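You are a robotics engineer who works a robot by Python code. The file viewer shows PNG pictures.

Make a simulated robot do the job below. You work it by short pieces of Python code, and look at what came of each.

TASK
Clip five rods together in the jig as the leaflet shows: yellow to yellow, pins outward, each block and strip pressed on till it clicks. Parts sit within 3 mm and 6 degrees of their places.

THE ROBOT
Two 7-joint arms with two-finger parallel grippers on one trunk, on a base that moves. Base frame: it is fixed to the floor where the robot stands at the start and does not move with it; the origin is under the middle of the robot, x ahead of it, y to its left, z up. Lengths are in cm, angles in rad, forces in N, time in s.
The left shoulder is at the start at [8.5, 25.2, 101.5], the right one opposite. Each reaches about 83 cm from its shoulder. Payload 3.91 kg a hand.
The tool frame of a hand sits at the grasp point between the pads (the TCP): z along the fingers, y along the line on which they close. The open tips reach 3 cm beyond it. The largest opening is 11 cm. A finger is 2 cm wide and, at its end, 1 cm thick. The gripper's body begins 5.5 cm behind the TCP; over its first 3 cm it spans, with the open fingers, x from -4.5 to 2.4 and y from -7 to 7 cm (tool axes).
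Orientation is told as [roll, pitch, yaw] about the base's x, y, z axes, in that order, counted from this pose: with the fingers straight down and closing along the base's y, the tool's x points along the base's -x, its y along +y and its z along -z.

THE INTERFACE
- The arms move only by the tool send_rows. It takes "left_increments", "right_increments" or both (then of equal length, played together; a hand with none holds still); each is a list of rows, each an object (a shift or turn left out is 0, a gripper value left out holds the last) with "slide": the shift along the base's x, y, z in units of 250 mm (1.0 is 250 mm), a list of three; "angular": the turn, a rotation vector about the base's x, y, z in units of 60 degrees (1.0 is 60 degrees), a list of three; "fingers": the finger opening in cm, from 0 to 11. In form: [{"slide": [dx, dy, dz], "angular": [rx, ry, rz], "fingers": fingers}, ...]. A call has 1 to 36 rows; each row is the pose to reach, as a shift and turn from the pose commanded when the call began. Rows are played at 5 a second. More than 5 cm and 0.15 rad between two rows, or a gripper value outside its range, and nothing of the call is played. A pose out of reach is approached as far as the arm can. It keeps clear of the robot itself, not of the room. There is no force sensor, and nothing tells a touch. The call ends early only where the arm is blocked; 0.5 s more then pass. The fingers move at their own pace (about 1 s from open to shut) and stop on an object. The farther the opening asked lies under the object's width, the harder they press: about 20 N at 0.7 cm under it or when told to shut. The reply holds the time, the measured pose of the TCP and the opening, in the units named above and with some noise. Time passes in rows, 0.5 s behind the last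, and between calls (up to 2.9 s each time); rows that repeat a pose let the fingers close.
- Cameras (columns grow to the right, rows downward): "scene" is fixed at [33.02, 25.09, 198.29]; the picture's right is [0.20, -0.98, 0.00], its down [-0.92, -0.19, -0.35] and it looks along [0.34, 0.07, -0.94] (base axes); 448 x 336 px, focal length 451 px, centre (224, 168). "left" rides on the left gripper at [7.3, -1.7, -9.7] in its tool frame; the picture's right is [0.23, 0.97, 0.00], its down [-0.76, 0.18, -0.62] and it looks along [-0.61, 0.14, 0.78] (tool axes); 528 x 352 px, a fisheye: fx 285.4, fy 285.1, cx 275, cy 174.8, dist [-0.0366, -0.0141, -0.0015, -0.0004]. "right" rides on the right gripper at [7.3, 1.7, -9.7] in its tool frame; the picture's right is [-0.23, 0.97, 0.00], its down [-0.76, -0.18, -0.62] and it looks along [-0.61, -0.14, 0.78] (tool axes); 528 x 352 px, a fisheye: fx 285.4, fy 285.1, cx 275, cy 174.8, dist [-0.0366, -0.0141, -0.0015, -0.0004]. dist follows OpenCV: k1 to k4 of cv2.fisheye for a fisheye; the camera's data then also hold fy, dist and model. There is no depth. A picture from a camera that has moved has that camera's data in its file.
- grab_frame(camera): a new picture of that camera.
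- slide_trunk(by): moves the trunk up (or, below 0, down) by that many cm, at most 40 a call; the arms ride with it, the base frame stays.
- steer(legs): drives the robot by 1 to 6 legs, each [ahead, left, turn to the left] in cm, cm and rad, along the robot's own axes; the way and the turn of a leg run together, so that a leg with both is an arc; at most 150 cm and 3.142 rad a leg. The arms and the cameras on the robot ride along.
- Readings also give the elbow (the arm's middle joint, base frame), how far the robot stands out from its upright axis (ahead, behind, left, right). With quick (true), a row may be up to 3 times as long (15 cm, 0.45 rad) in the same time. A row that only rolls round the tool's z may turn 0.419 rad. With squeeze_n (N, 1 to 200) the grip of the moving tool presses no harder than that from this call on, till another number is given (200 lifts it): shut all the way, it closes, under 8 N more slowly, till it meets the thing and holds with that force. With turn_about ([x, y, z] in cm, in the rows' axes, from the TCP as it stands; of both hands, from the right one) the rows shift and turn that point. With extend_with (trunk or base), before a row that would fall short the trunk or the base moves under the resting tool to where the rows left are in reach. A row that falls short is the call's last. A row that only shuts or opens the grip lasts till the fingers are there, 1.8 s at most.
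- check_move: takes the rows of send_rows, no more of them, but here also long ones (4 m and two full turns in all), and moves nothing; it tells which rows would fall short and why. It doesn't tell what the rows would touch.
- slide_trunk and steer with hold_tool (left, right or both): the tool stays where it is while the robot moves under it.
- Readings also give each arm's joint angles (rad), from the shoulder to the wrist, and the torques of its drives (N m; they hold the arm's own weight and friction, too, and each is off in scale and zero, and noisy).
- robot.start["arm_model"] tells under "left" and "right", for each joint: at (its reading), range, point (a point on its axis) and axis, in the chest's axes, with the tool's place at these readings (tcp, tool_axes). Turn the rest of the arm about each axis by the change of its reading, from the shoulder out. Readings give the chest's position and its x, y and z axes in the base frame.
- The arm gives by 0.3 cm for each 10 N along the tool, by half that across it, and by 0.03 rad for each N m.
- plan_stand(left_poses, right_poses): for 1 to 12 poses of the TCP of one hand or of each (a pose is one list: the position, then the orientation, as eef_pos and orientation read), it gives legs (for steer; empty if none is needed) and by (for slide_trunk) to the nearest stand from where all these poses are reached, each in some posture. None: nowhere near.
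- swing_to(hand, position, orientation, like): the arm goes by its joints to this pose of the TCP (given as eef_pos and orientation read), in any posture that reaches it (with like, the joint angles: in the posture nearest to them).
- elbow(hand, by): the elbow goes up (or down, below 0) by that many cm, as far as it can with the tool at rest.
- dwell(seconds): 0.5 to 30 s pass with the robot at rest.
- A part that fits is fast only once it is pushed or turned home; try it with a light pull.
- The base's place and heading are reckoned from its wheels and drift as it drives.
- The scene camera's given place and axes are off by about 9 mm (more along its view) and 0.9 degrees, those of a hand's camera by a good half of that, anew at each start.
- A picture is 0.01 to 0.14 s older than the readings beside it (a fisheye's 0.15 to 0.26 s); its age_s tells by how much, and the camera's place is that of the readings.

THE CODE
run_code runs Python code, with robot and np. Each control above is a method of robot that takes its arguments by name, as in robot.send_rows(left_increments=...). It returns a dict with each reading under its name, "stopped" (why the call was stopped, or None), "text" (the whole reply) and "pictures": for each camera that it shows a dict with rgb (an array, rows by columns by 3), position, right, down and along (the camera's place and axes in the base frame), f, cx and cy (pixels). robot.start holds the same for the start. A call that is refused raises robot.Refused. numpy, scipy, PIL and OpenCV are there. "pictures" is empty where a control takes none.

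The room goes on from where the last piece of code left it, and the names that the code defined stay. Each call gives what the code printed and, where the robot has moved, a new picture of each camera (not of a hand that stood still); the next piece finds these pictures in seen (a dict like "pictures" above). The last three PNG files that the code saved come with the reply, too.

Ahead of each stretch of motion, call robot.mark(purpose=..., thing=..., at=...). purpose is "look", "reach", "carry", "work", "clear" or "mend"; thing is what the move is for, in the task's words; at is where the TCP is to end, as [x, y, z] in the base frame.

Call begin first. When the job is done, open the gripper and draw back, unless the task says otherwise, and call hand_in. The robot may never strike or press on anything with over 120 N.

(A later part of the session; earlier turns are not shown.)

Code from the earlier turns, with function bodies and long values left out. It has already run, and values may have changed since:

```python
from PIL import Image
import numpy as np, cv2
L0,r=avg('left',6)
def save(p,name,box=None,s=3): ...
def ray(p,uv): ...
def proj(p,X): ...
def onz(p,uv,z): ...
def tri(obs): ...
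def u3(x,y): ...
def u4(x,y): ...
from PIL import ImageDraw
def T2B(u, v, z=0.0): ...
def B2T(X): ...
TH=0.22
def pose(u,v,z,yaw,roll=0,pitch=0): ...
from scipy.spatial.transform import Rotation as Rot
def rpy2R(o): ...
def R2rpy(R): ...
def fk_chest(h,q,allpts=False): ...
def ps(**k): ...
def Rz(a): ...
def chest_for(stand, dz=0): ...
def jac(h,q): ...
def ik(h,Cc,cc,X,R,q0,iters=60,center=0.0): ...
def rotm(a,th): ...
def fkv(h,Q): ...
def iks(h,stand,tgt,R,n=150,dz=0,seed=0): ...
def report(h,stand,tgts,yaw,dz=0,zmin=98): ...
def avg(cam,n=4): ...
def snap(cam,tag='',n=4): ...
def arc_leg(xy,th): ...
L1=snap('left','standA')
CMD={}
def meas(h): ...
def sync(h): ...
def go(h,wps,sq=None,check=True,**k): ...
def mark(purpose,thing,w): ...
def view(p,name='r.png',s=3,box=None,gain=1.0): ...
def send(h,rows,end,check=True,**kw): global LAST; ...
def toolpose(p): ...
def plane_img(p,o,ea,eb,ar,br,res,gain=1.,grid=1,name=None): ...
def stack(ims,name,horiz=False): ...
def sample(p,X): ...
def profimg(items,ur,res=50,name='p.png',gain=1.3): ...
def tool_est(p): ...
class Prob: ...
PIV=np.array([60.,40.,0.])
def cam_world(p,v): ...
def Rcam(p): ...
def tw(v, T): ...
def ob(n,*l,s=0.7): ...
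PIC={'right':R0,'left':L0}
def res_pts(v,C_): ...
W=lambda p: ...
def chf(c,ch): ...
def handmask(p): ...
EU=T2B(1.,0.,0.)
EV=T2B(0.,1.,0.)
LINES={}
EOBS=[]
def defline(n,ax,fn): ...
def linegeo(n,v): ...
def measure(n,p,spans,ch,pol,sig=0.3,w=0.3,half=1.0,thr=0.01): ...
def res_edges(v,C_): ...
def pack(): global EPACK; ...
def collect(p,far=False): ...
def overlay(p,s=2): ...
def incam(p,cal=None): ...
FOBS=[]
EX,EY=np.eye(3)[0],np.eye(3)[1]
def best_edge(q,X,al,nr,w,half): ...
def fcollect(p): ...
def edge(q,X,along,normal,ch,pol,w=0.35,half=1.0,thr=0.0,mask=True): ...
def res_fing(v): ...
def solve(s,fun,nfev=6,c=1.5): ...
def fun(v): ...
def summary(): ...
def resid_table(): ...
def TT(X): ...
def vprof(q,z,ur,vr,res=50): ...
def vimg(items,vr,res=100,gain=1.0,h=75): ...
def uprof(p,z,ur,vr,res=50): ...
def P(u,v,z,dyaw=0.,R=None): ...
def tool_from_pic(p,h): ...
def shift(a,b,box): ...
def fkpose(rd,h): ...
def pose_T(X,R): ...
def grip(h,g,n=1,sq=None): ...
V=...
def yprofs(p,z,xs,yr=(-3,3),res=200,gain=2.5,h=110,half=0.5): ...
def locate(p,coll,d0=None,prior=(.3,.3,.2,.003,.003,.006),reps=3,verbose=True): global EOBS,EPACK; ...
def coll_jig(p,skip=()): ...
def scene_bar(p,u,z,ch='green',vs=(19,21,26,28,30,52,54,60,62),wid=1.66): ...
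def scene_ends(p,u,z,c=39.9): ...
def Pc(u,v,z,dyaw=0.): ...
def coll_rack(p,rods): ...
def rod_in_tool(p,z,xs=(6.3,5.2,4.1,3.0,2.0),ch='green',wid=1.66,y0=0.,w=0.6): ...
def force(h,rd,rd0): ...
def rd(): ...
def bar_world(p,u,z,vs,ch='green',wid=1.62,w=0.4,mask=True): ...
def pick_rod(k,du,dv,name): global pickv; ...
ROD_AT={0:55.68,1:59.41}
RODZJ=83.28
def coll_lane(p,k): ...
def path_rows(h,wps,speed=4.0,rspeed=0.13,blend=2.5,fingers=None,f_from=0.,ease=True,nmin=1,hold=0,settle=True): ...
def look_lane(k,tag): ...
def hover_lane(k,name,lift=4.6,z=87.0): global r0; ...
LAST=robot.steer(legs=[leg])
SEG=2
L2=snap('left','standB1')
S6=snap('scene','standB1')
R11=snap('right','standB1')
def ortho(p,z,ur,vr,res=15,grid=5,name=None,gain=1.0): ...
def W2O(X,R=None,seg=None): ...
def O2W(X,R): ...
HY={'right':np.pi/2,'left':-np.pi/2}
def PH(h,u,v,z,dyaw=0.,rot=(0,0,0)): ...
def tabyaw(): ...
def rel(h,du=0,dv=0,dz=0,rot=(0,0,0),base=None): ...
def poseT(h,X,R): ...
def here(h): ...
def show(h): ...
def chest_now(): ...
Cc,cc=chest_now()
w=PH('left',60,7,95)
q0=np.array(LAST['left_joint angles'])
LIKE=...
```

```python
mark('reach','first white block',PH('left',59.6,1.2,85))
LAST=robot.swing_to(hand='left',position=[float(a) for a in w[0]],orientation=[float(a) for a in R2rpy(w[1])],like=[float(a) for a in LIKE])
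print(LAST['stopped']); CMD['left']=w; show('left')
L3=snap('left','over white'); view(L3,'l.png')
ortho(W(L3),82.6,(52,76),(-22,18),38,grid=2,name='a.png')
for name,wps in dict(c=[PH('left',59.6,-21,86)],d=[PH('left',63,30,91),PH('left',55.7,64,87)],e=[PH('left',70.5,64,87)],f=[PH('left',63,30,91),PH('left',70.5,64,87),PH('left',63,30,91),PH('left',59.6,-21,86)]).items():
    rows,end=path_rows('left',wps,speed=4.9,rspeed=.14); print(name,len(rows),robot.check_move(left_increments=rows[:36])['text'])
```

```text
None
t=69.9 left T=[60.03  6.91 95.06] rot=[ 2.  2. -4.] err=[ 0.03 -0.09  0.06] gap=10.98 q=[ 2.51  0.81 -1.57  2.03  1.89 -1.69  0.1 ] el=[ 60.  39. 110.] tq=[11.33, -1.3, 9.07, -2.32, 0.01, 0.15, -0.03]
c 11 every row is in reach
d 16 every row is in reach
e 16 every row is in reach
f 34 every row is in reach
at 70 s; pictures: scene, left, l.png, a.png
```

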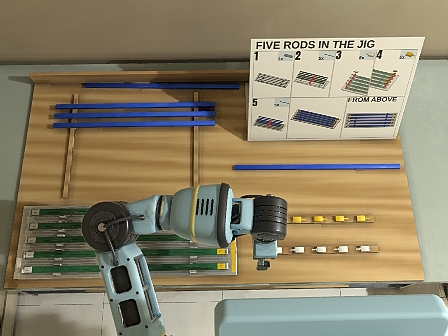

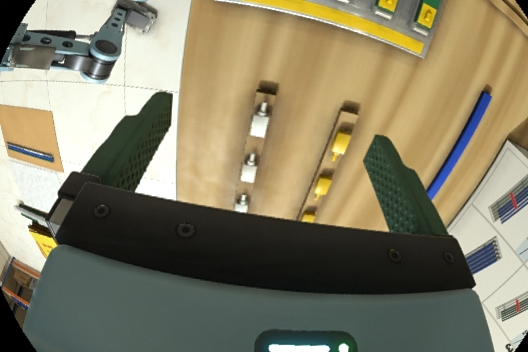

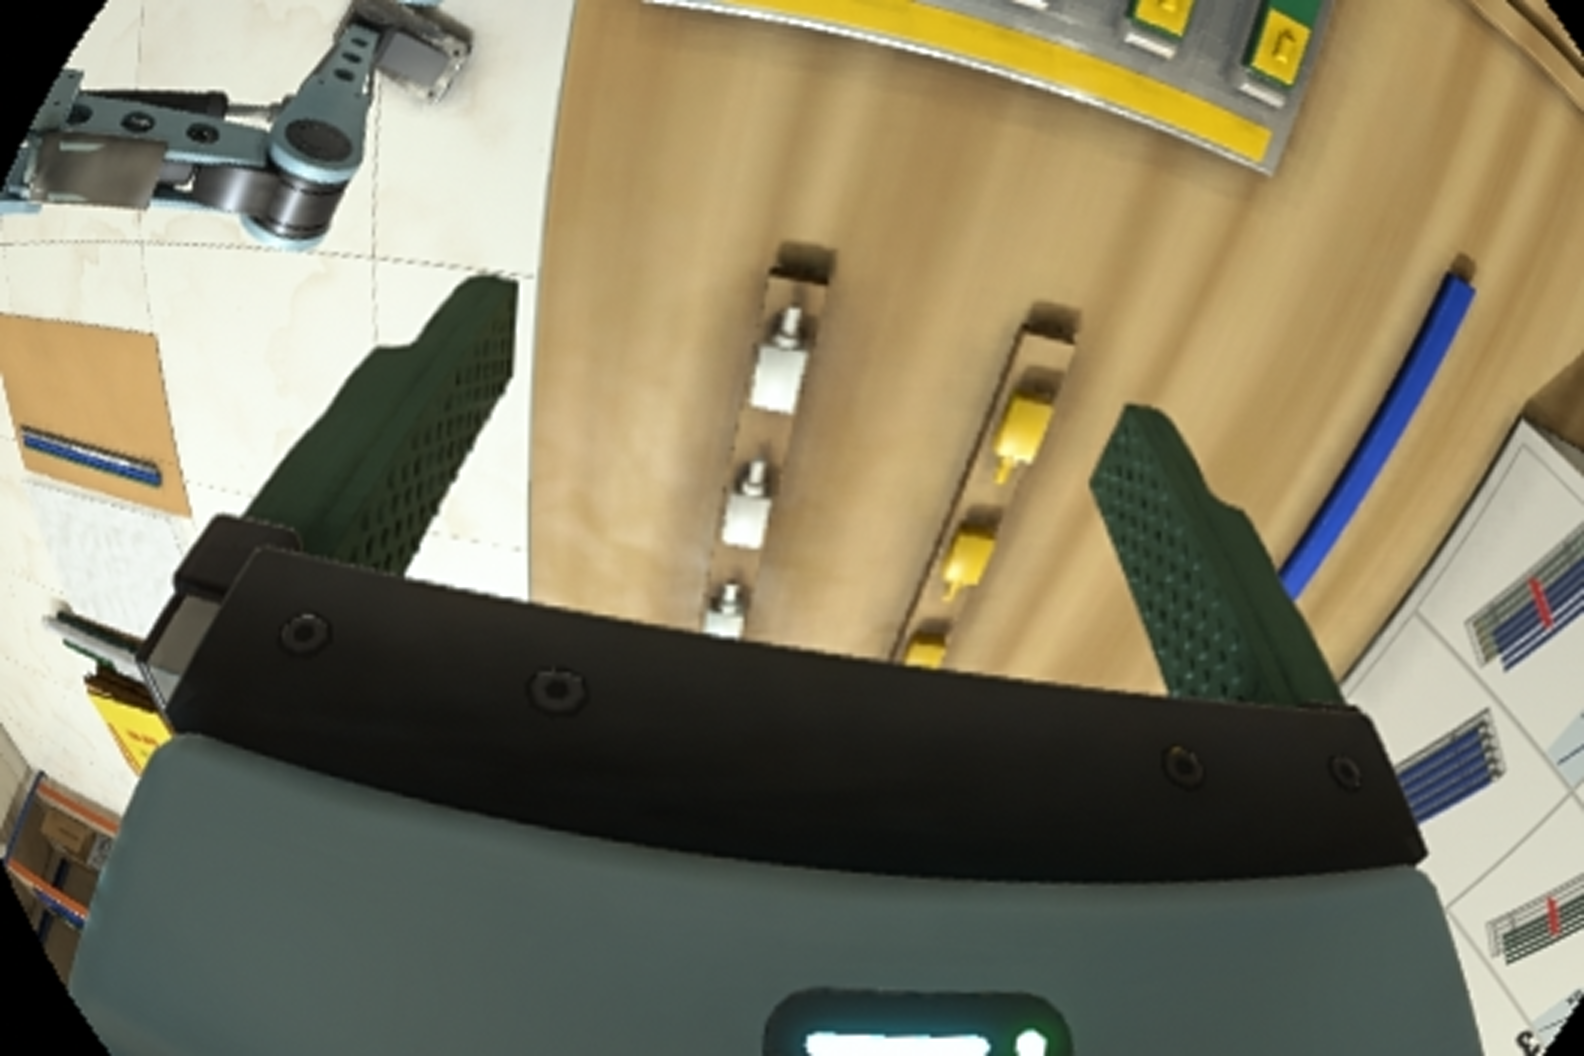

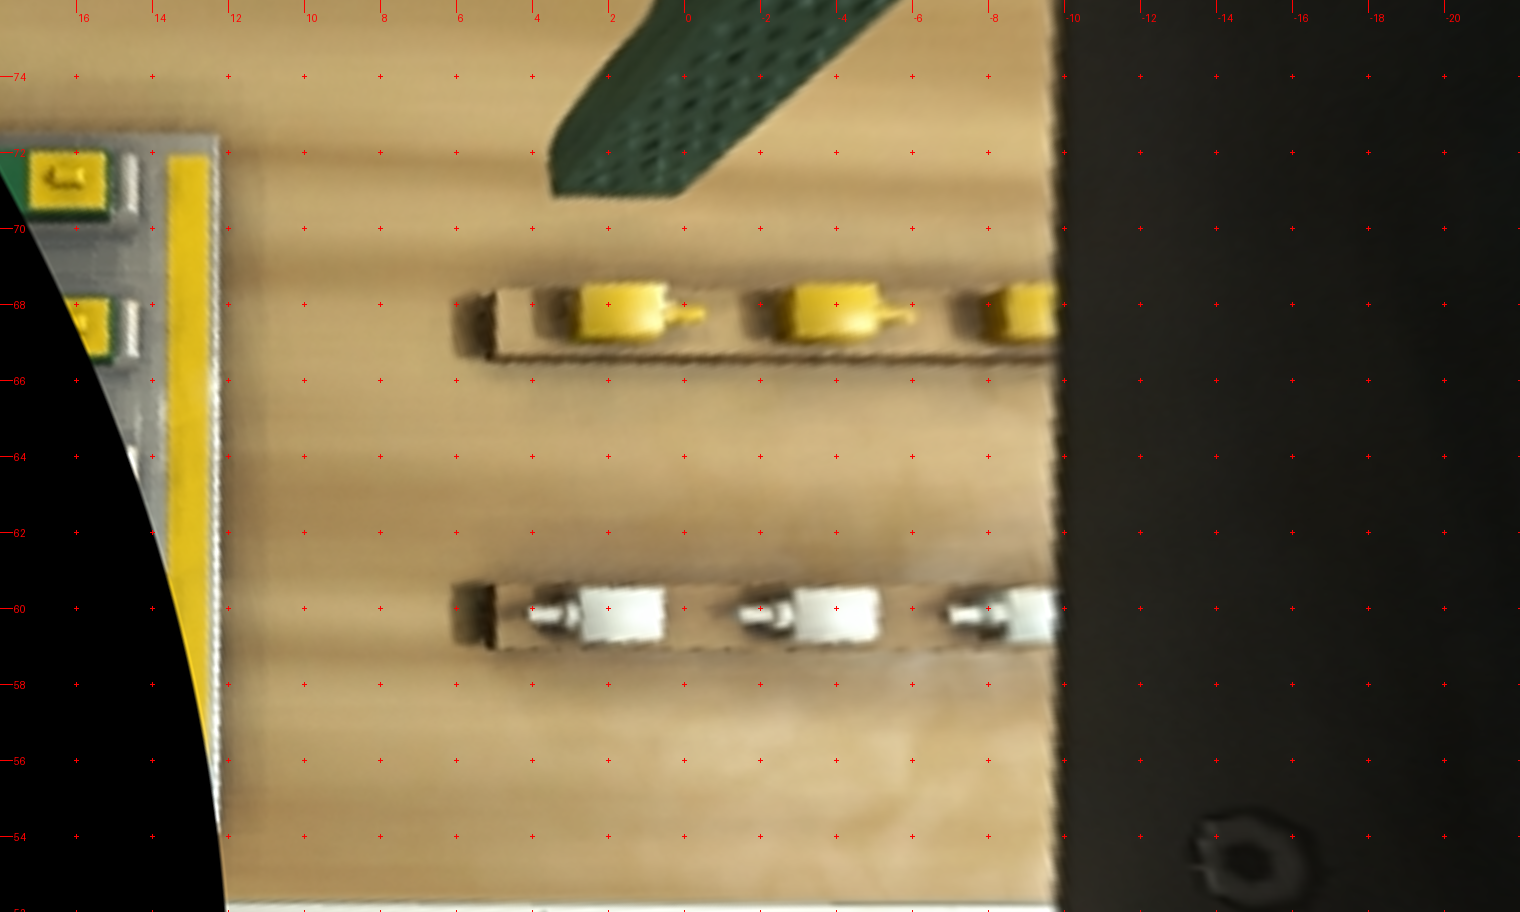

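```python
go('left',[PH('left',59.8,1.6,88.0)],speed=3.5,fingers=3.0,hold=1)
L4=snap('left','above white1'); view(L4,'l.png')
stack([ortho(W(p),82.6,(57,70.5),(-3,7),70,grid=1) for p in(L3,L4)],'a.png',True)
view(L3,'b.png',10,(370,0,450,50))
```

```text
t=71.3 left T=[59.85  1.79 88.06] rot=[ 3.  4. -2.] err=[0.05 0.19 0.06] gap=3.03 q=[ 2.37  0.66 -1.64  1.98  1.73 -1.56  0.17] el=[ 62.  33. 107.] tq=[12.87, -0.35, 9.82, -0.85, 0.16, 0.0, 0.01]
at 71 s; pictures: scene, left, l.png, a.png, b.png
```

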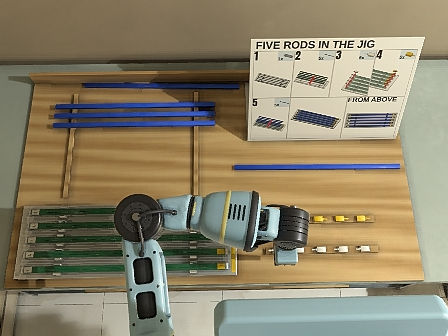

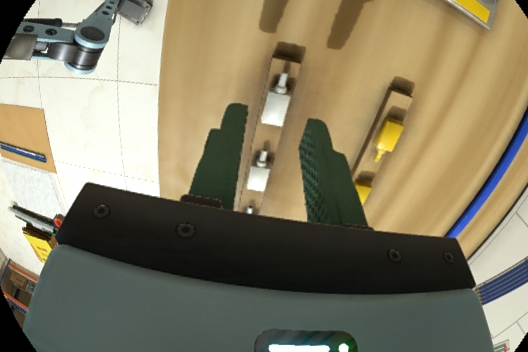

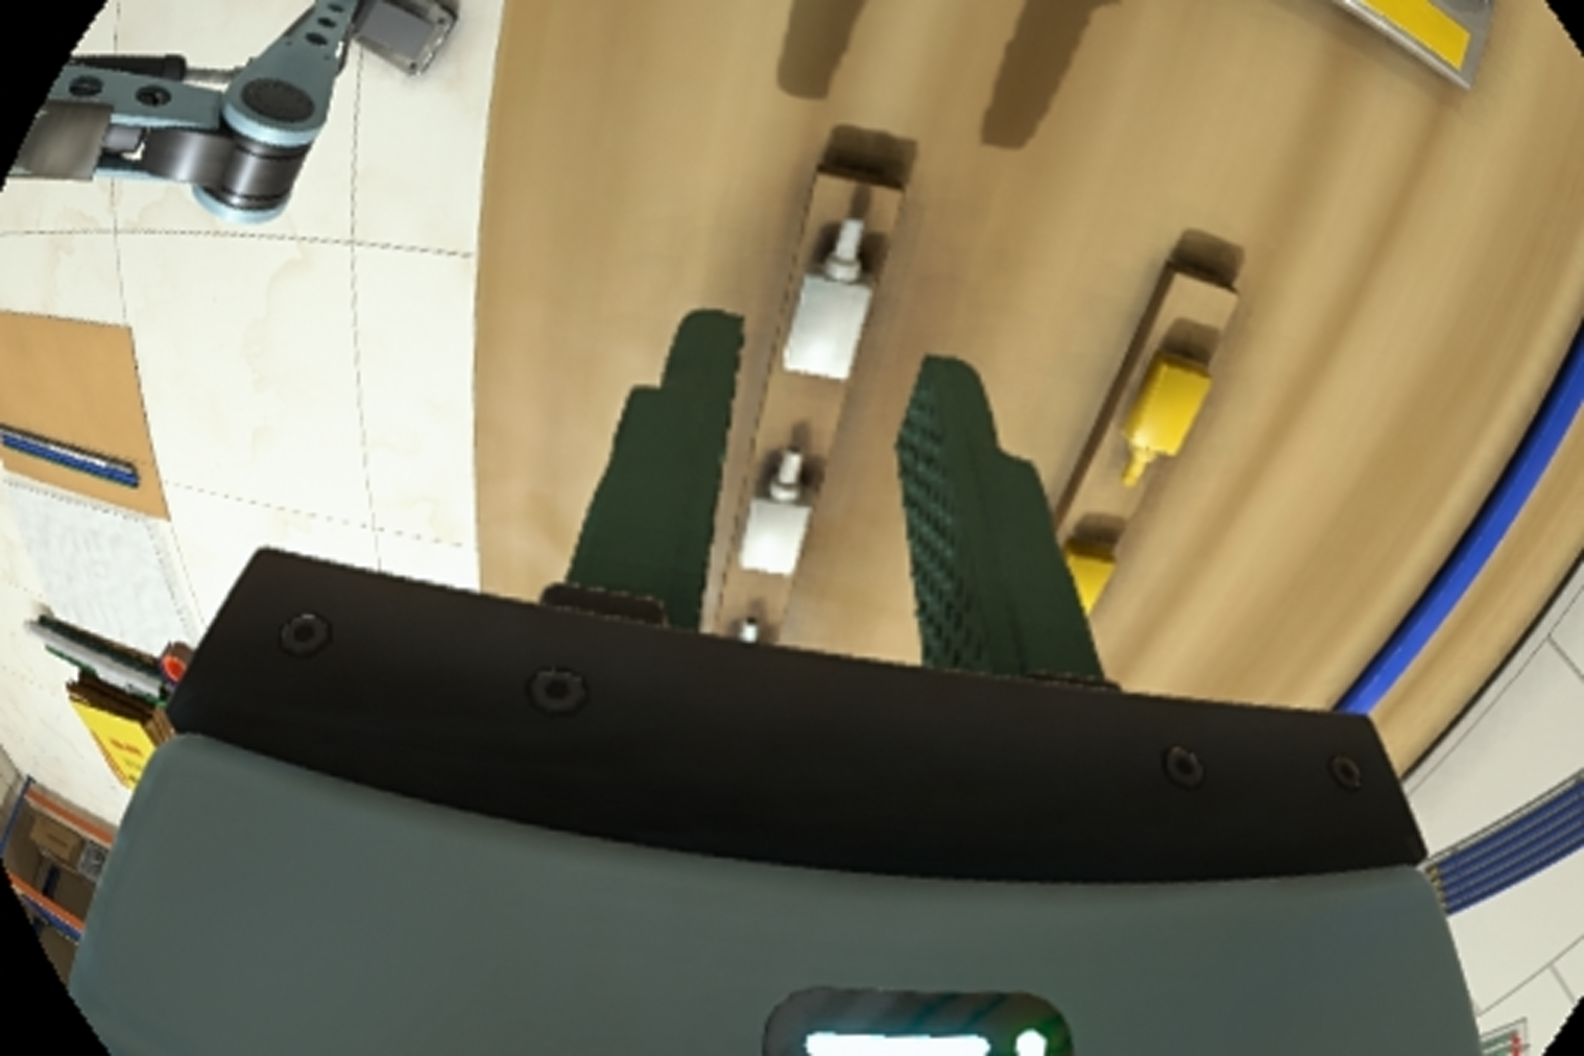

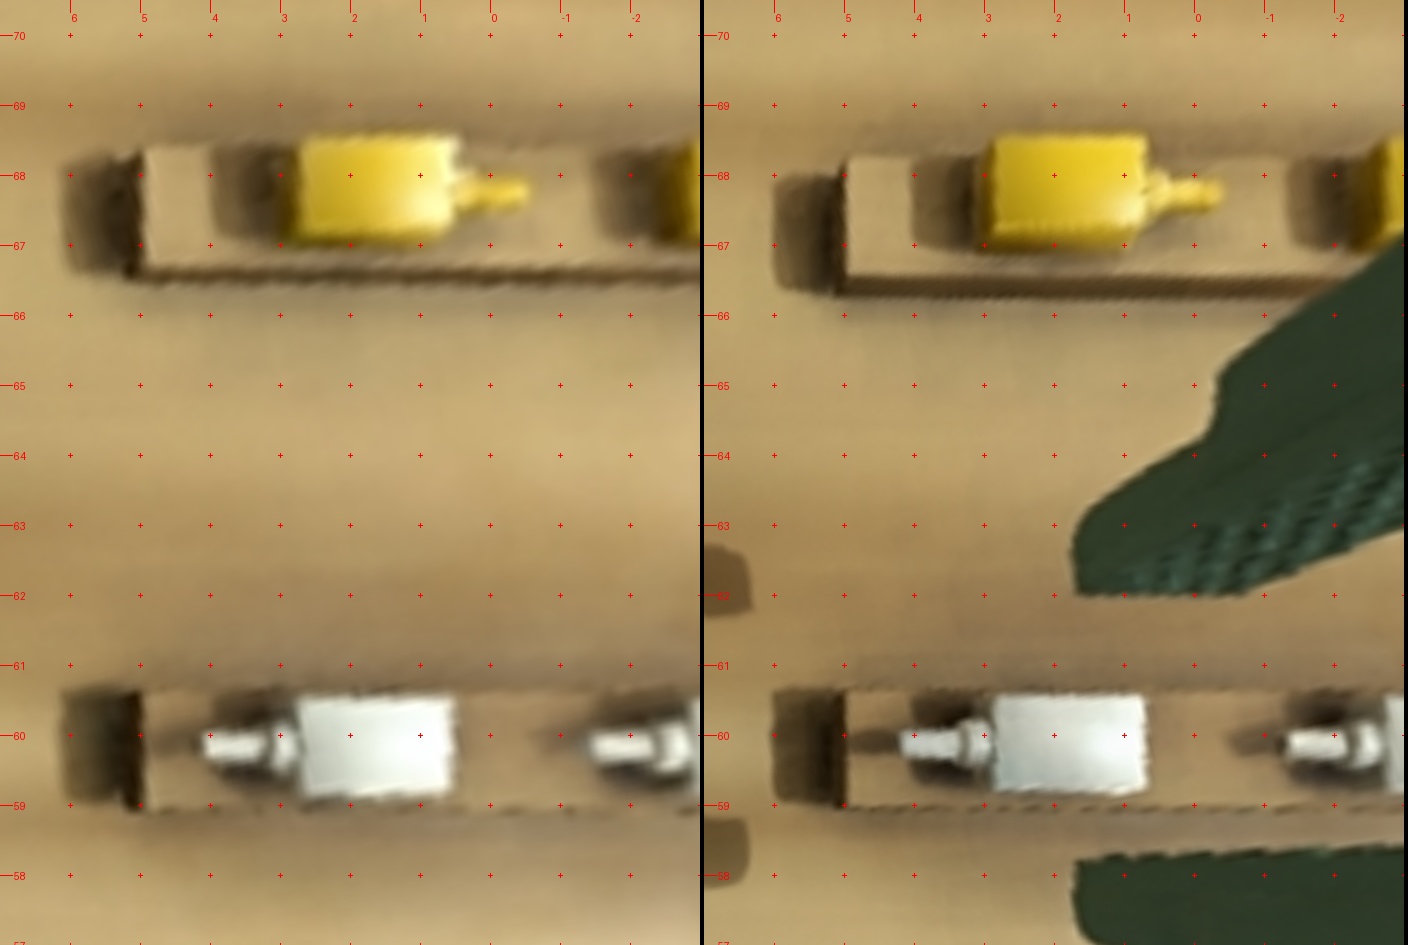

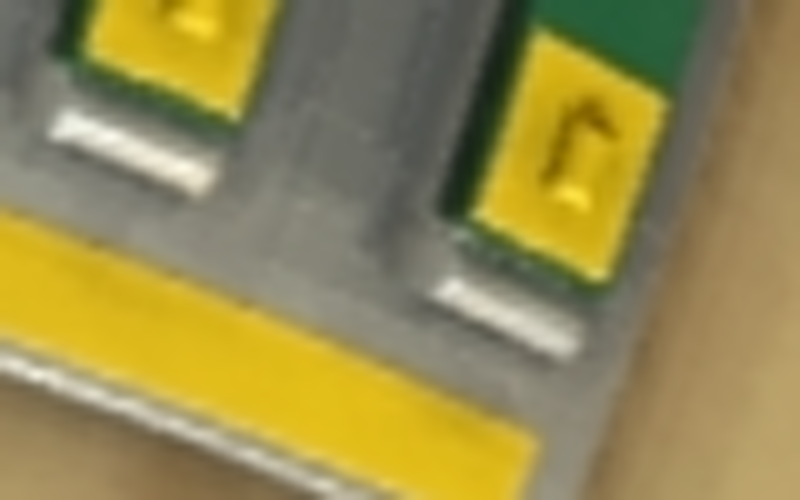

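```python
VFIX=dict(V)
B2=Prob()
B2.add('cal_left',V['cal_left'],[.3,.3,.3,.006,.006,.006]); B2.add('odo2',V['odo2'],[1,1,.02])
B2.add('d%d'%L0['id'],np.zeros(6),[.1]*3+[.001]*3); B2.add('d%d'%L2['id'],np.zeros(6),[.3,.3,.07,.002,.002,.006])
for p in(L3,L4): B2.add('d%d'%p['id'],np.zeros(6),[.06]*3+[.001]*3)
B2.add('blk',[1.4,2.2,82.6],[.2,.3,1]); B2.add('barz',[81.7],[1]); B2.add('wb0',[59.85,1.7],[1,1]); B2.add('wb1',[59.85,-3.9],[1,1]); B2.add('yb0',[67.8,1.7],[1,1]); B2.add('bars',[5.0,5.0,66.6,68.3],[1,1,1,1])
B2.add('patch',[16.87,14.93,63.08,65.0,0.75],[.1,.1,.1,.1,.1]); B2.add('fgL',V['fg'],[.1,.05,.05,.02]); B2.add('tabN',[50.7,80.0],[1,1])
V.update(B2.v)
for n in('wb0','wb1','yb0'):
    defline(n+'N','v',lambda v,n=n:(v[n][0]-v['blk'][0]/2,v['blk'][2],0)); defline(n+'F','v',lambda v,n=n:(v[n][0]+v['blk'][0]/2,v['blk'][2],0))
    defline(n+'L','u',lambda v,n=n:(v[n][1]+v['blk'][1]/2,v['blk'][2],0)); defline(n+'R','u',lambda v,n=n:(v[n][1]-v['blk'][1]/2,v['blk'][2],0))
defline('wbarL','u',lambda v:(v['bars'][0],v['barz'][0],0)); defline('ybarL','u',lambda v:(v['bars'][1],v['barz'][0],0))
defline('ybarN','v',lambda v:(v['bars'][2],v['barz'][0],0)); defline('ybarF','v',lambda v:(v['bars'][3],v['barz'][0],0))
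for i,n in enumerate(('pyI','pyO','pwI','pwO')): defline(n,'u',lambda v,i=i:(v['patch'][i],RODZJ,v['jyaw'][0]))
defline('boN','v',lambda v:(v['board'][0],v['board'][3],0)); B2.add('board',V['board'],[1,.05,1,.05])
def linegeo(n,v):
    ax,fn=LINES[n]; pos,z,yw=fn(v); a=TH+v['phi'][0]+yw
    if ax=='v': return tw(v,[pos,41,z]),np.array([-np.sin(a),np.cos(a),0])
    return tw(v,[64,pos,z]),np.array([np.cos(a),np.sin(a),0])
def measure(n,p,spans,ch,pol,sig=0.3,w=0.3,half=1.0,thr=0.01):
    q=W(p); X0,d=linegeo(n,V); ax=LINES[n][0]; nrm=EU if ax=='v' else EV; k=0
    for s in spans:
        e=edge(q,X0+d*(s-(41 if ax=='v' else 64)),d,nrm,ch,pol,w,half,thr)
        if e: EOBS.append((n,p,e[0],sig)); k+=1
    return k
def coll_left(p):
    cu=TT(W(p)['position'])
    if p is L0: return collect(p)
    for n in('wb0','wb1','yb0'):
        u,v_=V[n]; ch='B' if n[0]=='w' else 'yel'; sg=0.3 if n[0]=='w' else 0.6
        if p is L2 and n!='wb0': continue
        if n[0]=='w': measure(n+'N',p,[v_-.5,v_+.5],ch,1,sg,half=.3)
        measure(n+'F',p,[v_-.5,v_+.5],ch,-1,sg,half=.3)
        if n[0]=='w':
            measure(n+'R',p,[u-.3,u+.3],ch,1,sg,half=.2)
            if p is not L2: measure(n+'L',p,[u-.5,u+.5],ch,-1,.5,half=.1)
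    if p is not L2:
        measure('wbarL',p,[59.5,60.2],'lin',-1,.3,half=.3); measure('ybarL',p,[67.1,67.8],'lin',-1,.3,half=.3); measure('ybarN',p,[4.4,-1,-6.5],'lin',1,.3,half=.4)
    measure('ysR',p,[56,59,62,65,68,70.5],'yel',1,0.3,w=.5,half=.6); measure('ysL',p,[56,59,62,65,68,70.5],'yel',-1,0.3,w=.5,half=.6)
    measure('pF',p,[13,15,19,28,34,40,46,52,62],'wood',1,0.5,w=.5,half=.6)
    for k in range(5):
        measure('pyI',p,[ROD_AT[k]],'R',-1,.5,w=.5,half=.5); measure('pwI',p,[ROD_AT[k]],'R',1,.5,w=.5,half=.5)
        if p is L2: measure('jF%d'%k,p,[19,28,34,40,46,52,61],'green',-1,0.5,w=.5)
    if p is L2: measure('boL',p,np.arange(60,105,6),'yel',-1,0.4,w=.8,half=2,thr=.04)
    else:
        for i in range(-2,0): measure('tu%d'%i,p,np.arange(-140,10,10),'gray',0,0.3,w=1.5,half=3,thr=.012)
        for j in range(-2,0): measure('tv%d'%j,p,np.arange(-70,22,8),'gray',0,0.3,w=1.5,half=3,thr=.012)
LP=[L0,L2,L3,L4]
def fing_res(h,v,key):
    fg=v[key]; fo=[o for o in FOBS if o[0]['cam']==h]; q=incam(PIC[h],v['cal_'+h]); d=ray(q,[o[4] for o in fo]); X=q['position']+d*((fg[3]-q['position'][0])/d[:,0])[:,None]
    return np.array([((x[2]-v['fing'][1])/0.04 if o[1]=='tip' else (x[1]*o[2]-o[3]-fg[1 if o[1]=='thick' else 2])/0.025) for o,x in zip(fo,X)])
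def fun2(v):
    vv=dict(V); vv.update(v)
    return res_edges(vv,{p['id']:cam_world(p,vv) for p in LP})+[fing_res('left',vv,'fgL')]
for rep in range(3):
    EOBS=[]; FOBS.clear(); [coll_left(p) for p in LP]; [fcollect(p) for p in LP+[L1]]; pack(); solve(B2,fun2,2); V.update(B2.v)
np.set_printoptions(precision=4)
for n in B2.v: print(n,B2.v[n],B2.sd[n])
np.set_printoptions(precision=2)
def rtable(pics):
    rs=res_edges(V,{p['id']:W(p) for p in pics})
    for (pid,(names,_,sig)),r in zip(EPACK.items(),rs):
        r=r*sig; print(pid,' '.join(f"{n}:{np.median(r[np.array(names)==n]):.1f}" for n in dict.fromkeys(names)))
rtable(LP); print(fing_res('left',V,'fgL').round(1))
stack([np.concatenate([overlay(L3,1.5),overlay(L4,1.5)],1),overlay(L2,1.5)],'a.png')
```

```text
cal_left [-0.0519  0.0191 -0.5398 -0.006  -0.0029  0.0028] [0.0249 0.014  0.0309 0.0007 0.0007 0.0008]
odo2 [ 0.5987 -1.3809 -0.017 ] [0.0607 0.0534 0.0012]
d1 [-0.0674  0.0512  0.0059 -0.0001  0.0004  0.0008] [0.044  0.0435 0.0417 0.0008 0.0008 0.0008]
d58 [ 0.0003  0.1134  0.1253  0.0009 -0.0015 -0.0021] [0.0759 0.0855 0.043  0.0015 0.0017 0.0012]
d61 [ 0.0182  0.0689 -0.032  -0.0003  0.0007  0.0002] [0.0433 0.0459 0.0449 0.0007 0.0007 0.0008]
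d62 [-0.0191 -0.0745  0.0187  0.0001 -0.0004 -0.0001] [0.0434 0.0461 0.0426 0.0007 0.0007 0.0008]
blk [ 1.3793  2.1679 82.4622] [0.019  0.0296 0.1788]
barz [81.6894] [0.1813]
wb0 [59.6142  1.3951] [0.0361 0.1064]
wb1 [59.6089 -4.2515] [0.0379 0.1616]
yb0 [67.6272  1.7   ] [0.1031 1.    ]
bars [ 4.4021  4.4099 66.755  68.3   ] [0.077  0.0779 0.085  1.    ]
patch [16.8404 14.93   63.0813 65.      0.75  ] [0.0383 0.1    0.0646 0.1    0.1   ]
fgL [0.13   1.5461 1.0795 0.9901] [0.1    0.0149 0.0135 0.0196]
tabN [50.7 80. ] [1. 1.]
board [ 51.7     70.4749 -33.6     80.8968] [1.     0.043  1.     0.0425]
1 bN0:-0.5 bF0:0.4 rF0:-1.4 bN1:-1.0 bF1:0.4 bN2:-0.2 bF2:-0.0 bN3:-0.4 bF3:0.3 bN4:-0.1 bF4:-0.3 pF:0.0 pL:0.1 ysR:-0.1 ysL:0.1 boL:-0.0 tu0:0.0 tv-2:0.0 tv-1:-0.1
58 wb0N:0.1 wb0F:-0.0 wb0R:-0.0 ysR:-0.1 ysL:0.1 pF:-0.4 pyI:0.0 jF0:0.6 pwI:0.0 jF1:0.1 jF2:0.2 jF3:-0.1 jF4:-0.1 boL:0.0
61 wb0N:0.1 wb0F:0.0 wb0R:-0.0 wb0L:0.1 wb1N:-0.1 wb1F:0.0 wb1R:0.2 wb1L:-0.0 yb0F:-0.1 wbarL:-0.0 ybarL:-0.0 ybarN:-0.1 ysR:0.2 ysL:-0.4 pF:-0.2 tu-2:-0.0 tu-1:-0.0 tv-2:0.4 tv-1:-0.1
62 wb0N:-0.0 wb0F:-0.1 wb0R:0.0 wb0L:-0.0 wb1F:0.1 wb1R:-0.1 wb1L:-0.0 yb0F:0.0 wbarL:0.0 ybarL:0.0 ybarN:0.0 pF:0.3 tu-2:-0.1 tu-1:-0.0 tv-2:-0.0 tv-1:-0.0
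[ 0.2 -1.8  1.  -0.8 -0.2  0.3 -0.1  2.1 -0.1  2.2 -1.6  0.6  0.5 -0.3  0.3 -1.6  0.2 -1.   0.1  0.3 -0.2 -0.3 -1.3  2.4 -1.7  0.5  0.3 -0.5  0.4
 -1.5  1.  -0.9  0.1  0.3 -0.6  2.5 -0.4  2.4 -1.7  0.5  0.2 -0.3 -3.1 -4.3 -2.8  1.2  1.6  0.8  0.5 -0.7 -3.  -0.8 -2.1 -0.9 -1.3  0.   1.   1.7
 -0.5  2.4 -1.3  0.8  0.8 -0.2]
at 71 s; pictures: a.png
```

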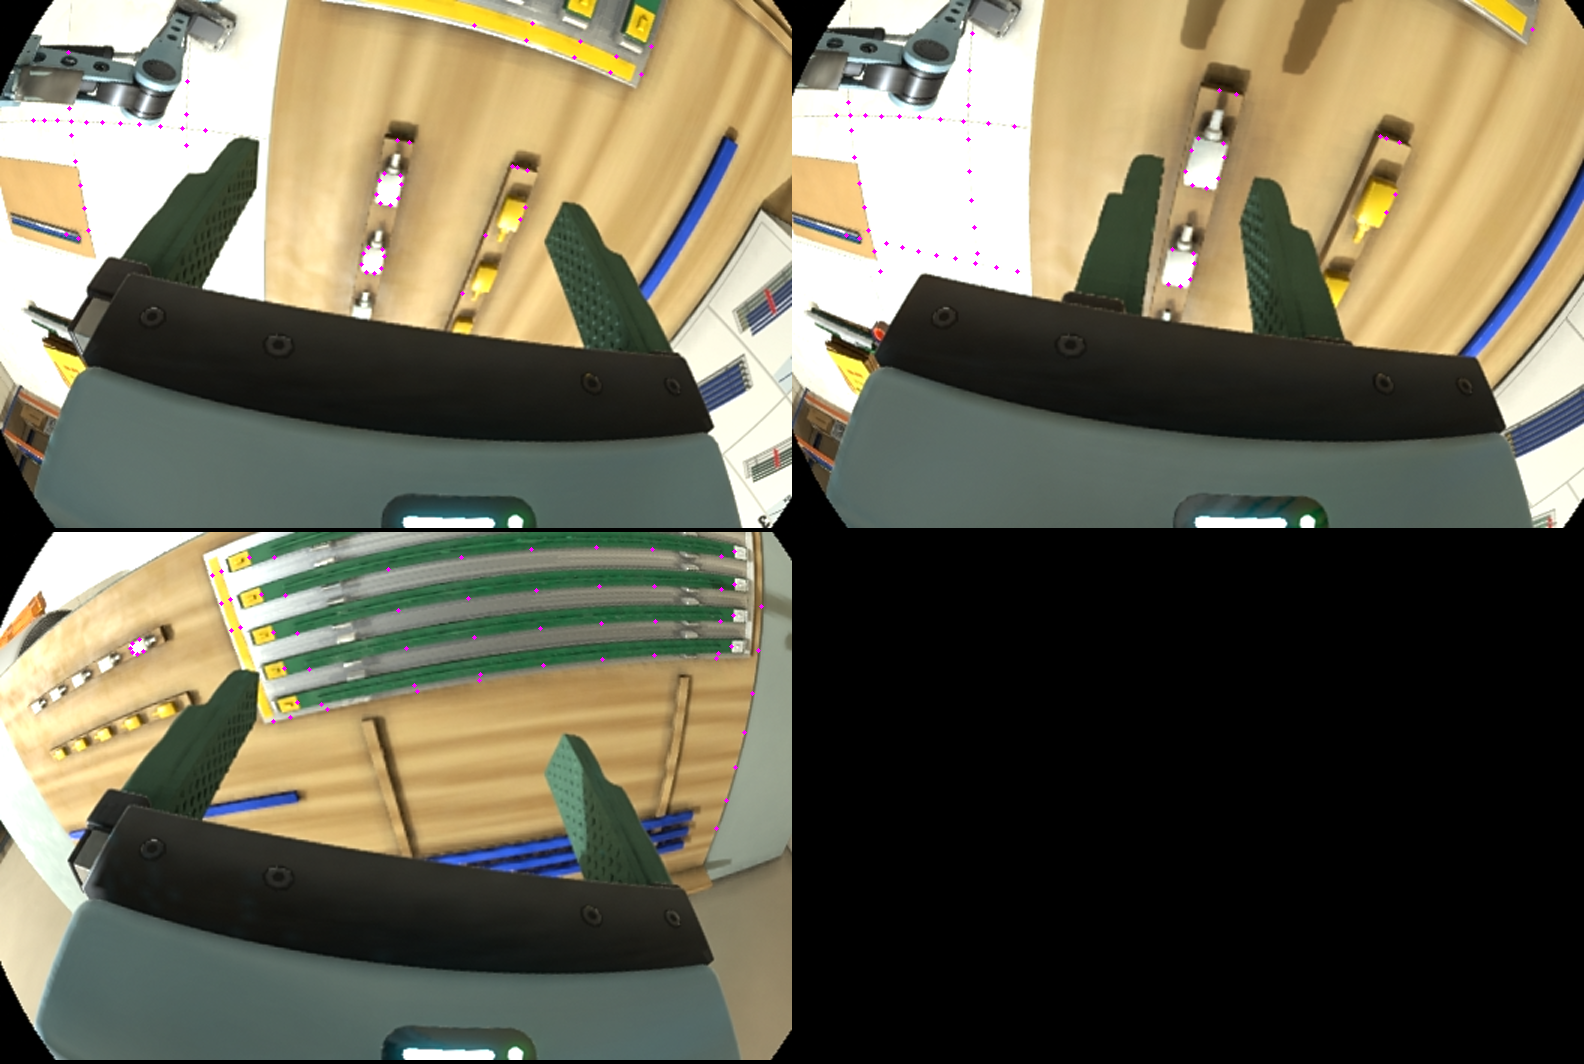

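```python
BL,BW,BH=2.2,1.4,0.8; BLKZ=82.5
def block_in_tool(p,z,c0=(0.,0.),ch='B',w=0.45,verbose=True,sides=True):
    """top face of a block at tool height z: centre x from the far (silhouette) edge and near edge, centre y, width, yaw"""
    q=incam(p); x0,y0=c0
    for it in range(2):
        S=[[edge(q,np.array([x0+dx,y0+s*BW/2,z]),EX,EY,ch,-s,w,0.25,0.02,mask=False) for s in(-1,1)] for dx in(-.6,0,.6)]
        ys=np.array([[y0+s*BW/2+e[1] if e else np.nan for s,e in zip((-1,1),row)] for row in S])
        if sides and np.isfinite(ys).any(0).all(): y0=np.nanmean(ys,0).mean()
        far=[edge(q,np.array([x0-BL/2,y0+dy,z]),EY,EX,ch,1,w+.15,0.15,0.02,mask=False) for dy in(-.35,0,.35)]
        near=[edge(q,np.array([x0+BL/2,y0+dy,z]),EY,EX,ch,-1,w*.6,0.07,0.02,mask=False) for dy in(-.5,.5)]
        xf=np.array([x0-BL/2+e[1] if e else np.nan for e in far]); xn=np.array([x0+BL/2+e[1] if e else np.nan for e in near])
        if np.isfinite(xf).any(): x0=np.nanmean(xf)+BL/2
        w=0.25
    if verbose: print('ys',ys.T.round(3).tolist(),'far',xf.round(3),'near',xn.round(3),'-> x,y',round(x0,3),round(y0,3),'width',np.nanmean(ys[:,1]-ys[:,0]).round(3))
    return x0,y0
def tool2tab(h,xy):  # shift in tool x,y -> table du,dv
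    R=Rz(-tabyaw())@meas(h)[1]; return (R@np.array([xy[0],xy[1],0.]))[:2]
show('left'); T,rr=here('left')
c=block_in_tool(L4,T[2]-BLKZ,(0,0.1)); d=tool2tab('left',c); print(d)
go('left',[rel('left',d[0],d[1],84.97-T[2]-0.05)],speed=1.5)
L5=snap('left','at white1'); T,rr=here('left'); c=block_in_tool(L5,T[2]-BLKZ)
def toolview(p,z,xr=(-2.5,4),yr=(-3,3),res=110,gain=1.0): return plane_img(incam(p),[0,0,z],[0,1,0],[1,0,0],yr,xr,res,gain,grid=0.5)
stack([toolview(L4,88.06-BLKZ),toolview(L5,T[2]-BLKZ)],'a.png',True)
```

```text
t=71.3 left T=[59.58  1.55 88.06] rot=[3. 4. 0.] err=[0.05 0.19 0.06] gap=3.03 q=[ 2.37  0.66 -1.64  1.98  1.73 -1.56  0.17] el=[ 62.  33. 107.] tq=[12.87, -0.35, 9.82, -0.85, 0.16, 0.0, 0.01]
ys [[-0.617, -0.587, -0.562], [0.787, 0.794, 0.793]] far [-1.19 -1.19 -1.19] near [0.98 1.  ] -> x,y -0.088 0.101 width 1.38
[ 0.1  -0.09]
t=72.7 left T=[59.59  1.26 84.91] rot=[3. 2. 0.] err=[-0.04 -0.01  0.05] gap=3.03 q=[ 2.31  0.66 -1.67  1.99  1.67 -1.52  0.18] el=[ 62.  34. 105.] tq=[12.89, 0.21, 9.6, -0.4, 0.07, 0.08, -0.06]
ys [[-0.662, -0.641, -0.656], [0.715, 0.708, 0.712]] far [-0.87 -0.86 -0.87] near [1.3  1.28] -> x,y 0.232 0.029 width 1.365
at 73 s; pictures: scene, left, a.png
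```

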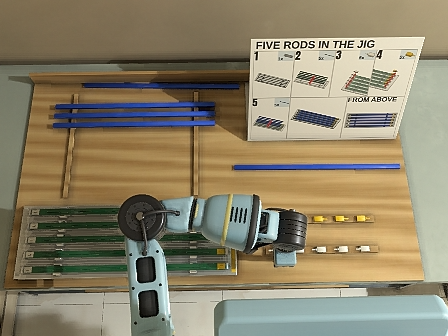

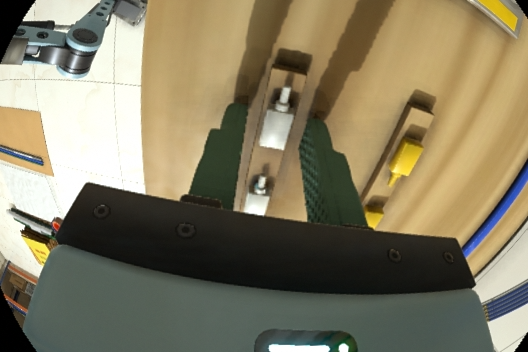

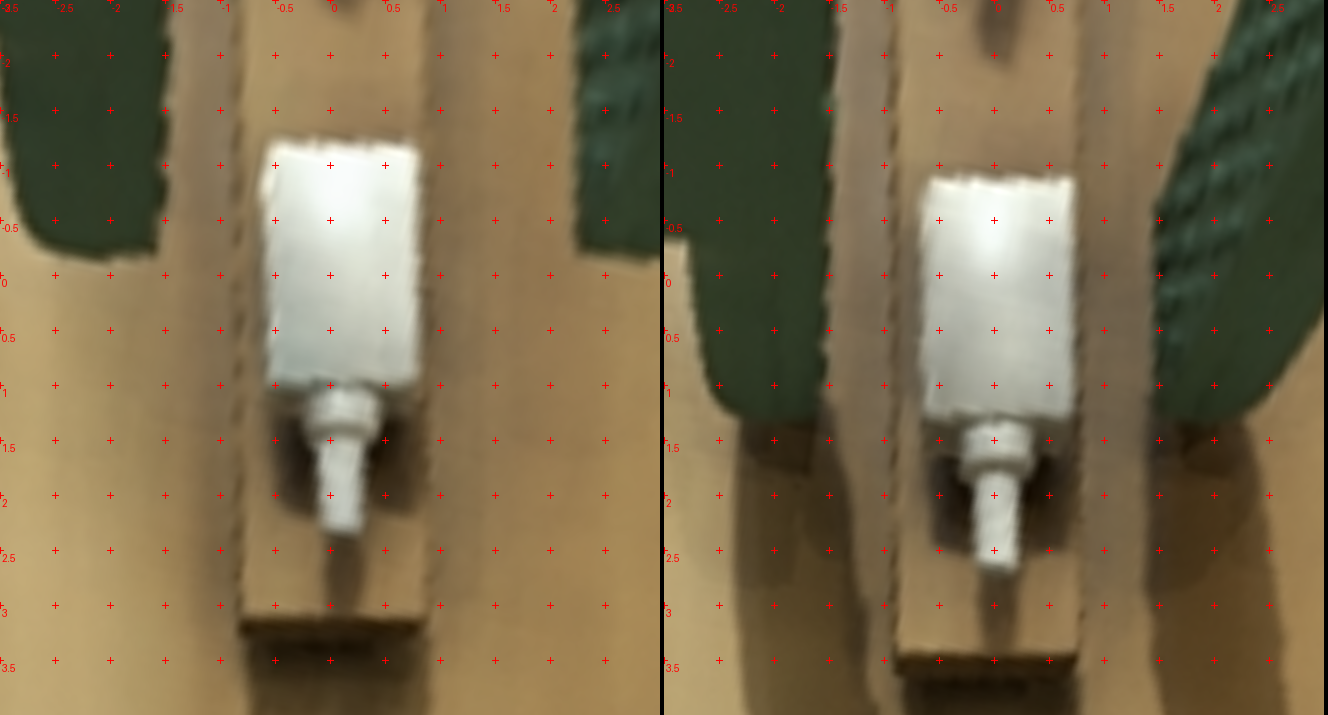

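```python
grip('left',0.)
T,rr=here('left'); BZ=T[2]-BLKZ
L6=snap('left','white1 gripped'); cb=block_in_tool(L6,BZ,(0.23,0.),w=0.2)
assert 1.2<LAST['left_finger_gap']<1.5
SEATZ=RODZJ+BH+BZ; print(BZ,SEATZ)
WV=64.05
w=PH('left',ROD_AT[4],WV-cb[0],SEATZ+3.2)
mark('carry','first white block',rel('left',0,0,-3.2,base=w))
go('left',[rel('left',0,0,5.5),PH('left',65.5,30,91),rel('left',0,0,1.5,base=w),w],speed=4.6,blend=3.0,hold=1)
L7=snap('left','white1 hover'); view(L7,'l.png'); T,rr=here('left')
print(block_in_tool(L7,BZ,cb,w=0.2))
stack([toolview(L6,BZ),toolview(L7,T[2]-RODZJ)],'a.png',True)
```

```text
t=73.5 left T=[59.59  1.25 84.91] rot=[3. 4. 0.] err=[-0.04 -0.02  0.05] gap=1.31 q=[ 2.31  0.66 -1.67  1.99  1.67 -1.52  0.18] el=[ 62.  34. 105.] tq=[12.88, 0.1, 9.7, -0.68, 0.08, 0.05, 0.04]
ys [[-0.43, -0.559, -0.471], [0.647, 0.652, 0.666]] far [-0.99 -0.97 -0.96] near [1.14 1.16] -> x,y 0.126 0.084 width 1.142
2.4099999999999966 86.49
t=77.8 left T=[70.39 63.93 89.71] rot=[ 2. -1.  3.] err=[-0.09  0.01  0.02] gap=1.31 q=[ 2.46  1.72 -1.55  1.23  1.43 -1.84 -1.66] el=[ 40.  59. 101.] tq=[2.94, -7.05, 9.25, 1.64, 0.07, -0.01, 0.04]
ys [[-0.419, -0.543, -0.414], [0.647, 0.645, 0.648]] far [-0.99 -0.99 -0.97] near [1.13 1.13] -> x,y 0.116 0.094 width 1.106
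(np.float64(0.11567998565523718), np.float64(0.0938989773780132))
at 78 s; pictures: scene, left, l.png, a.png
```

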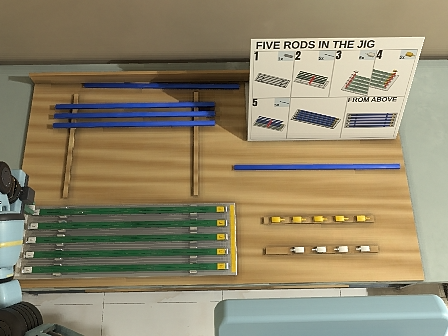

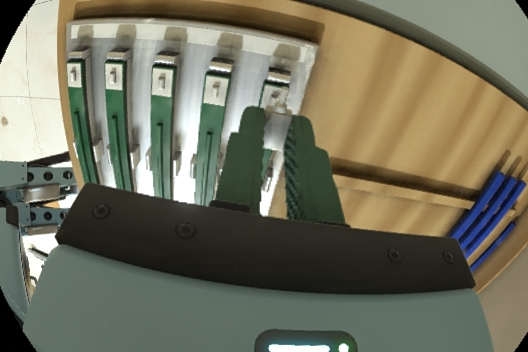

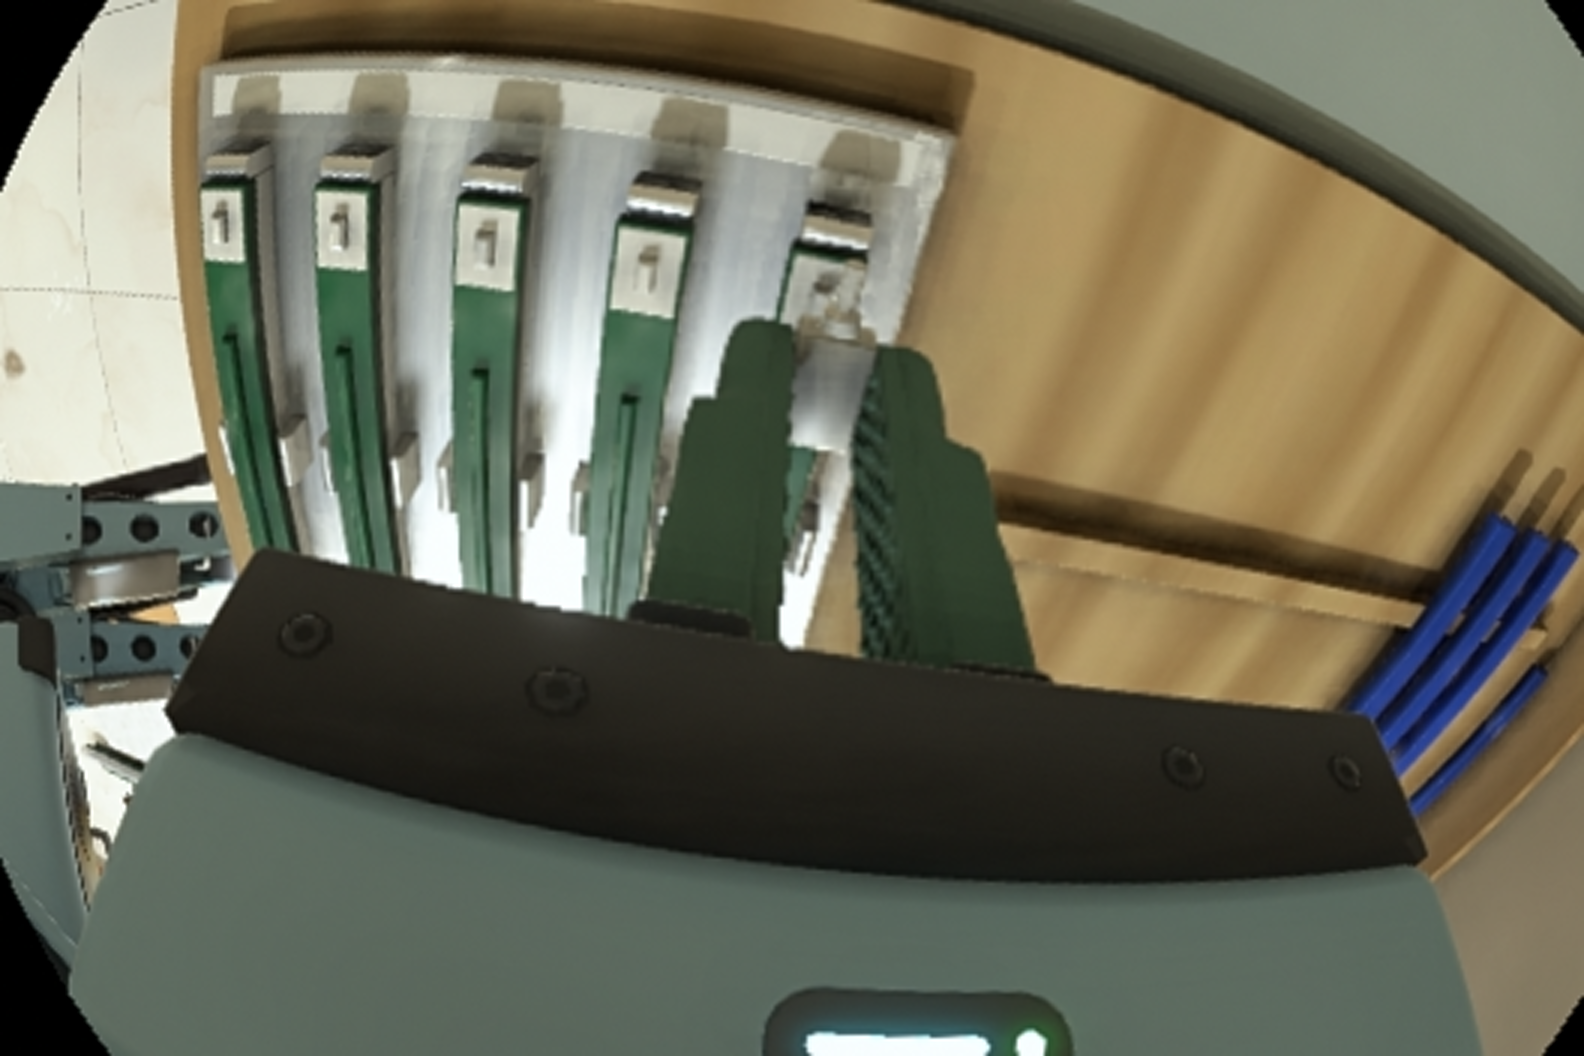

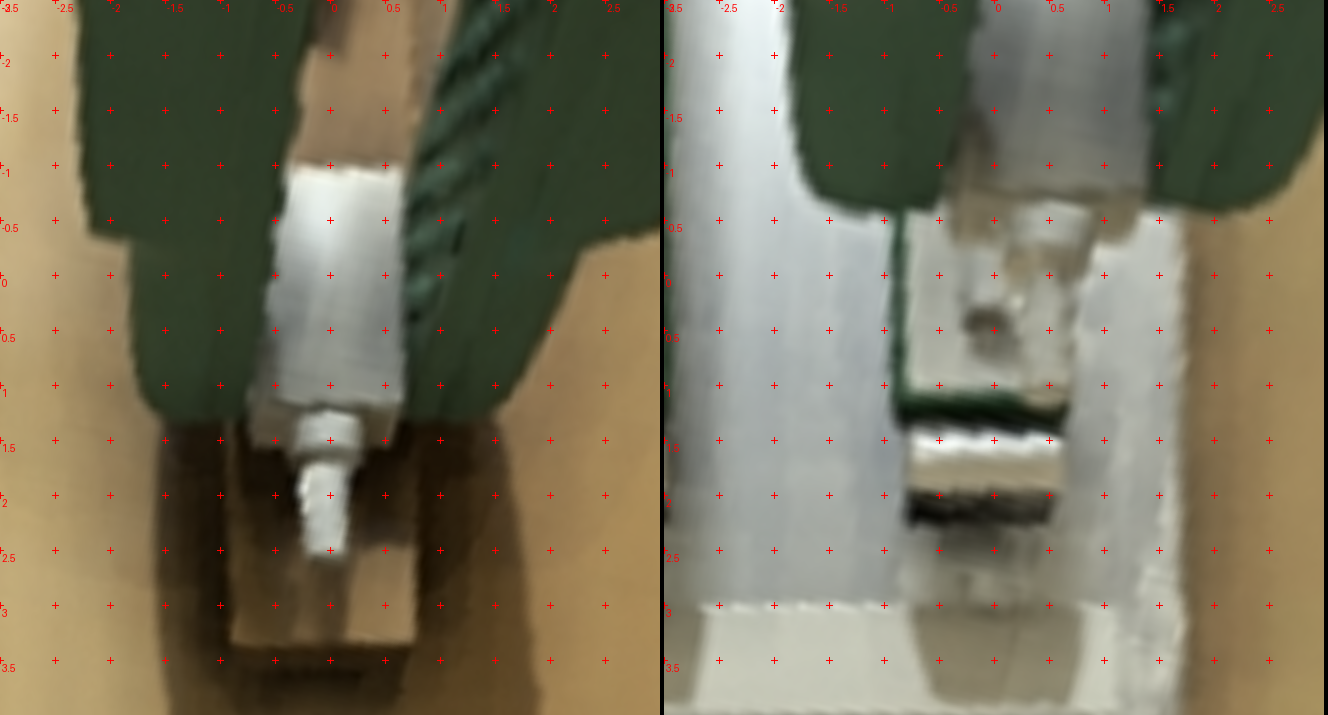

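```python
q=W(L7); print(TT(q['position']))
im=ortho(q,RODZJ,(53.5,72.5),(60,68),80,grid=1); Image.fromarray(np.rot90(np.array(im),-1)).save('a.png')
def patch(p,k,end='w',u=None,v0=None,z=None,verbose=True,w=0.3):
    """edges of the coloured patch on rod k: returns dict of table coords"""
    q=W(p); u=ROD_AT[k] if u is None else u; z=RODZJ if z is None else z; s=1 if end=='w' else -1
    v0=(64.07 if end=='w' else 15.88) if v0 is None else v0; out={}
    for it in range(2):
        def E(X,al,nr,pol,half): 
            e=edge(q,tw(V,X),al,nr,'R',pol,w,half,0.08,mask=False); return e[1] if e else np.nan
        out['N']=[u-.72+E([u-.72,v0+d,z],EV,EU,1,.25) for d in(-.55,.55)]
        out['F']=[u+.72+E([u+.72,v0+d,z],EV,EU,-1,.25) for d in(-.55,.55)]
        out['I']=[v0-s+s*E([u+d,v0-s,z],EU,EV*s,1,.15) for d in(-.4,.4)]
        out['O']=[v0+s+s*E([u+d,v0+s,z],EU,EV*s,-1,.15) for d in(-.4,.4)]
        if it==0:
            m=lambda a:np.nanmedian(a) if np.isfinite(a).any() else np.nan
            uu=m(np.r_[np.array(out['N'])+.72,np.array(out['F'])-.72]); vv=m(np.r_[np.array(out['I'])+s,np.array(out['O'])-s])
            if np.isfinite(uu): u=uu
            if np.isfinite(vv): v0=vv
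            w=0.15
    if verbose: print(k,{a:np.round(b,3).tolist() for a,b in out.items()})
    return out
for k in range(5): patch(L7,k)
```

```text
[ 68.72  71.09 100.03]
0 {'N': [54.747, 54.733], 'F': [56.17, 56.182], 'I': [62.915, 62.919], 'O': [64.853, 64.847]}
1 {'N': [58.53, 58.52], 'F': [59.928, 59.923], 'I': [62.982, 62.997], 'O': [64.922, 64.933]}
2 {'N': [62.279, 62.282], 'F': [63.68, 63.682], 'I': [62.941, 62.937], 'O': [64.872, 64.867]}
3 {'N': [65.933, 65.931], 'F': [67.334, 67.345], 'I': [62.902, 62.899], 'O': [64.833, 64.83]}
4 {'N': [69.635, 69.631], 'F': [71.196, nan], 'I': [nan, 63.197], 'O': [nan, 65.035]}
at 78 s; pictures: a.png
```

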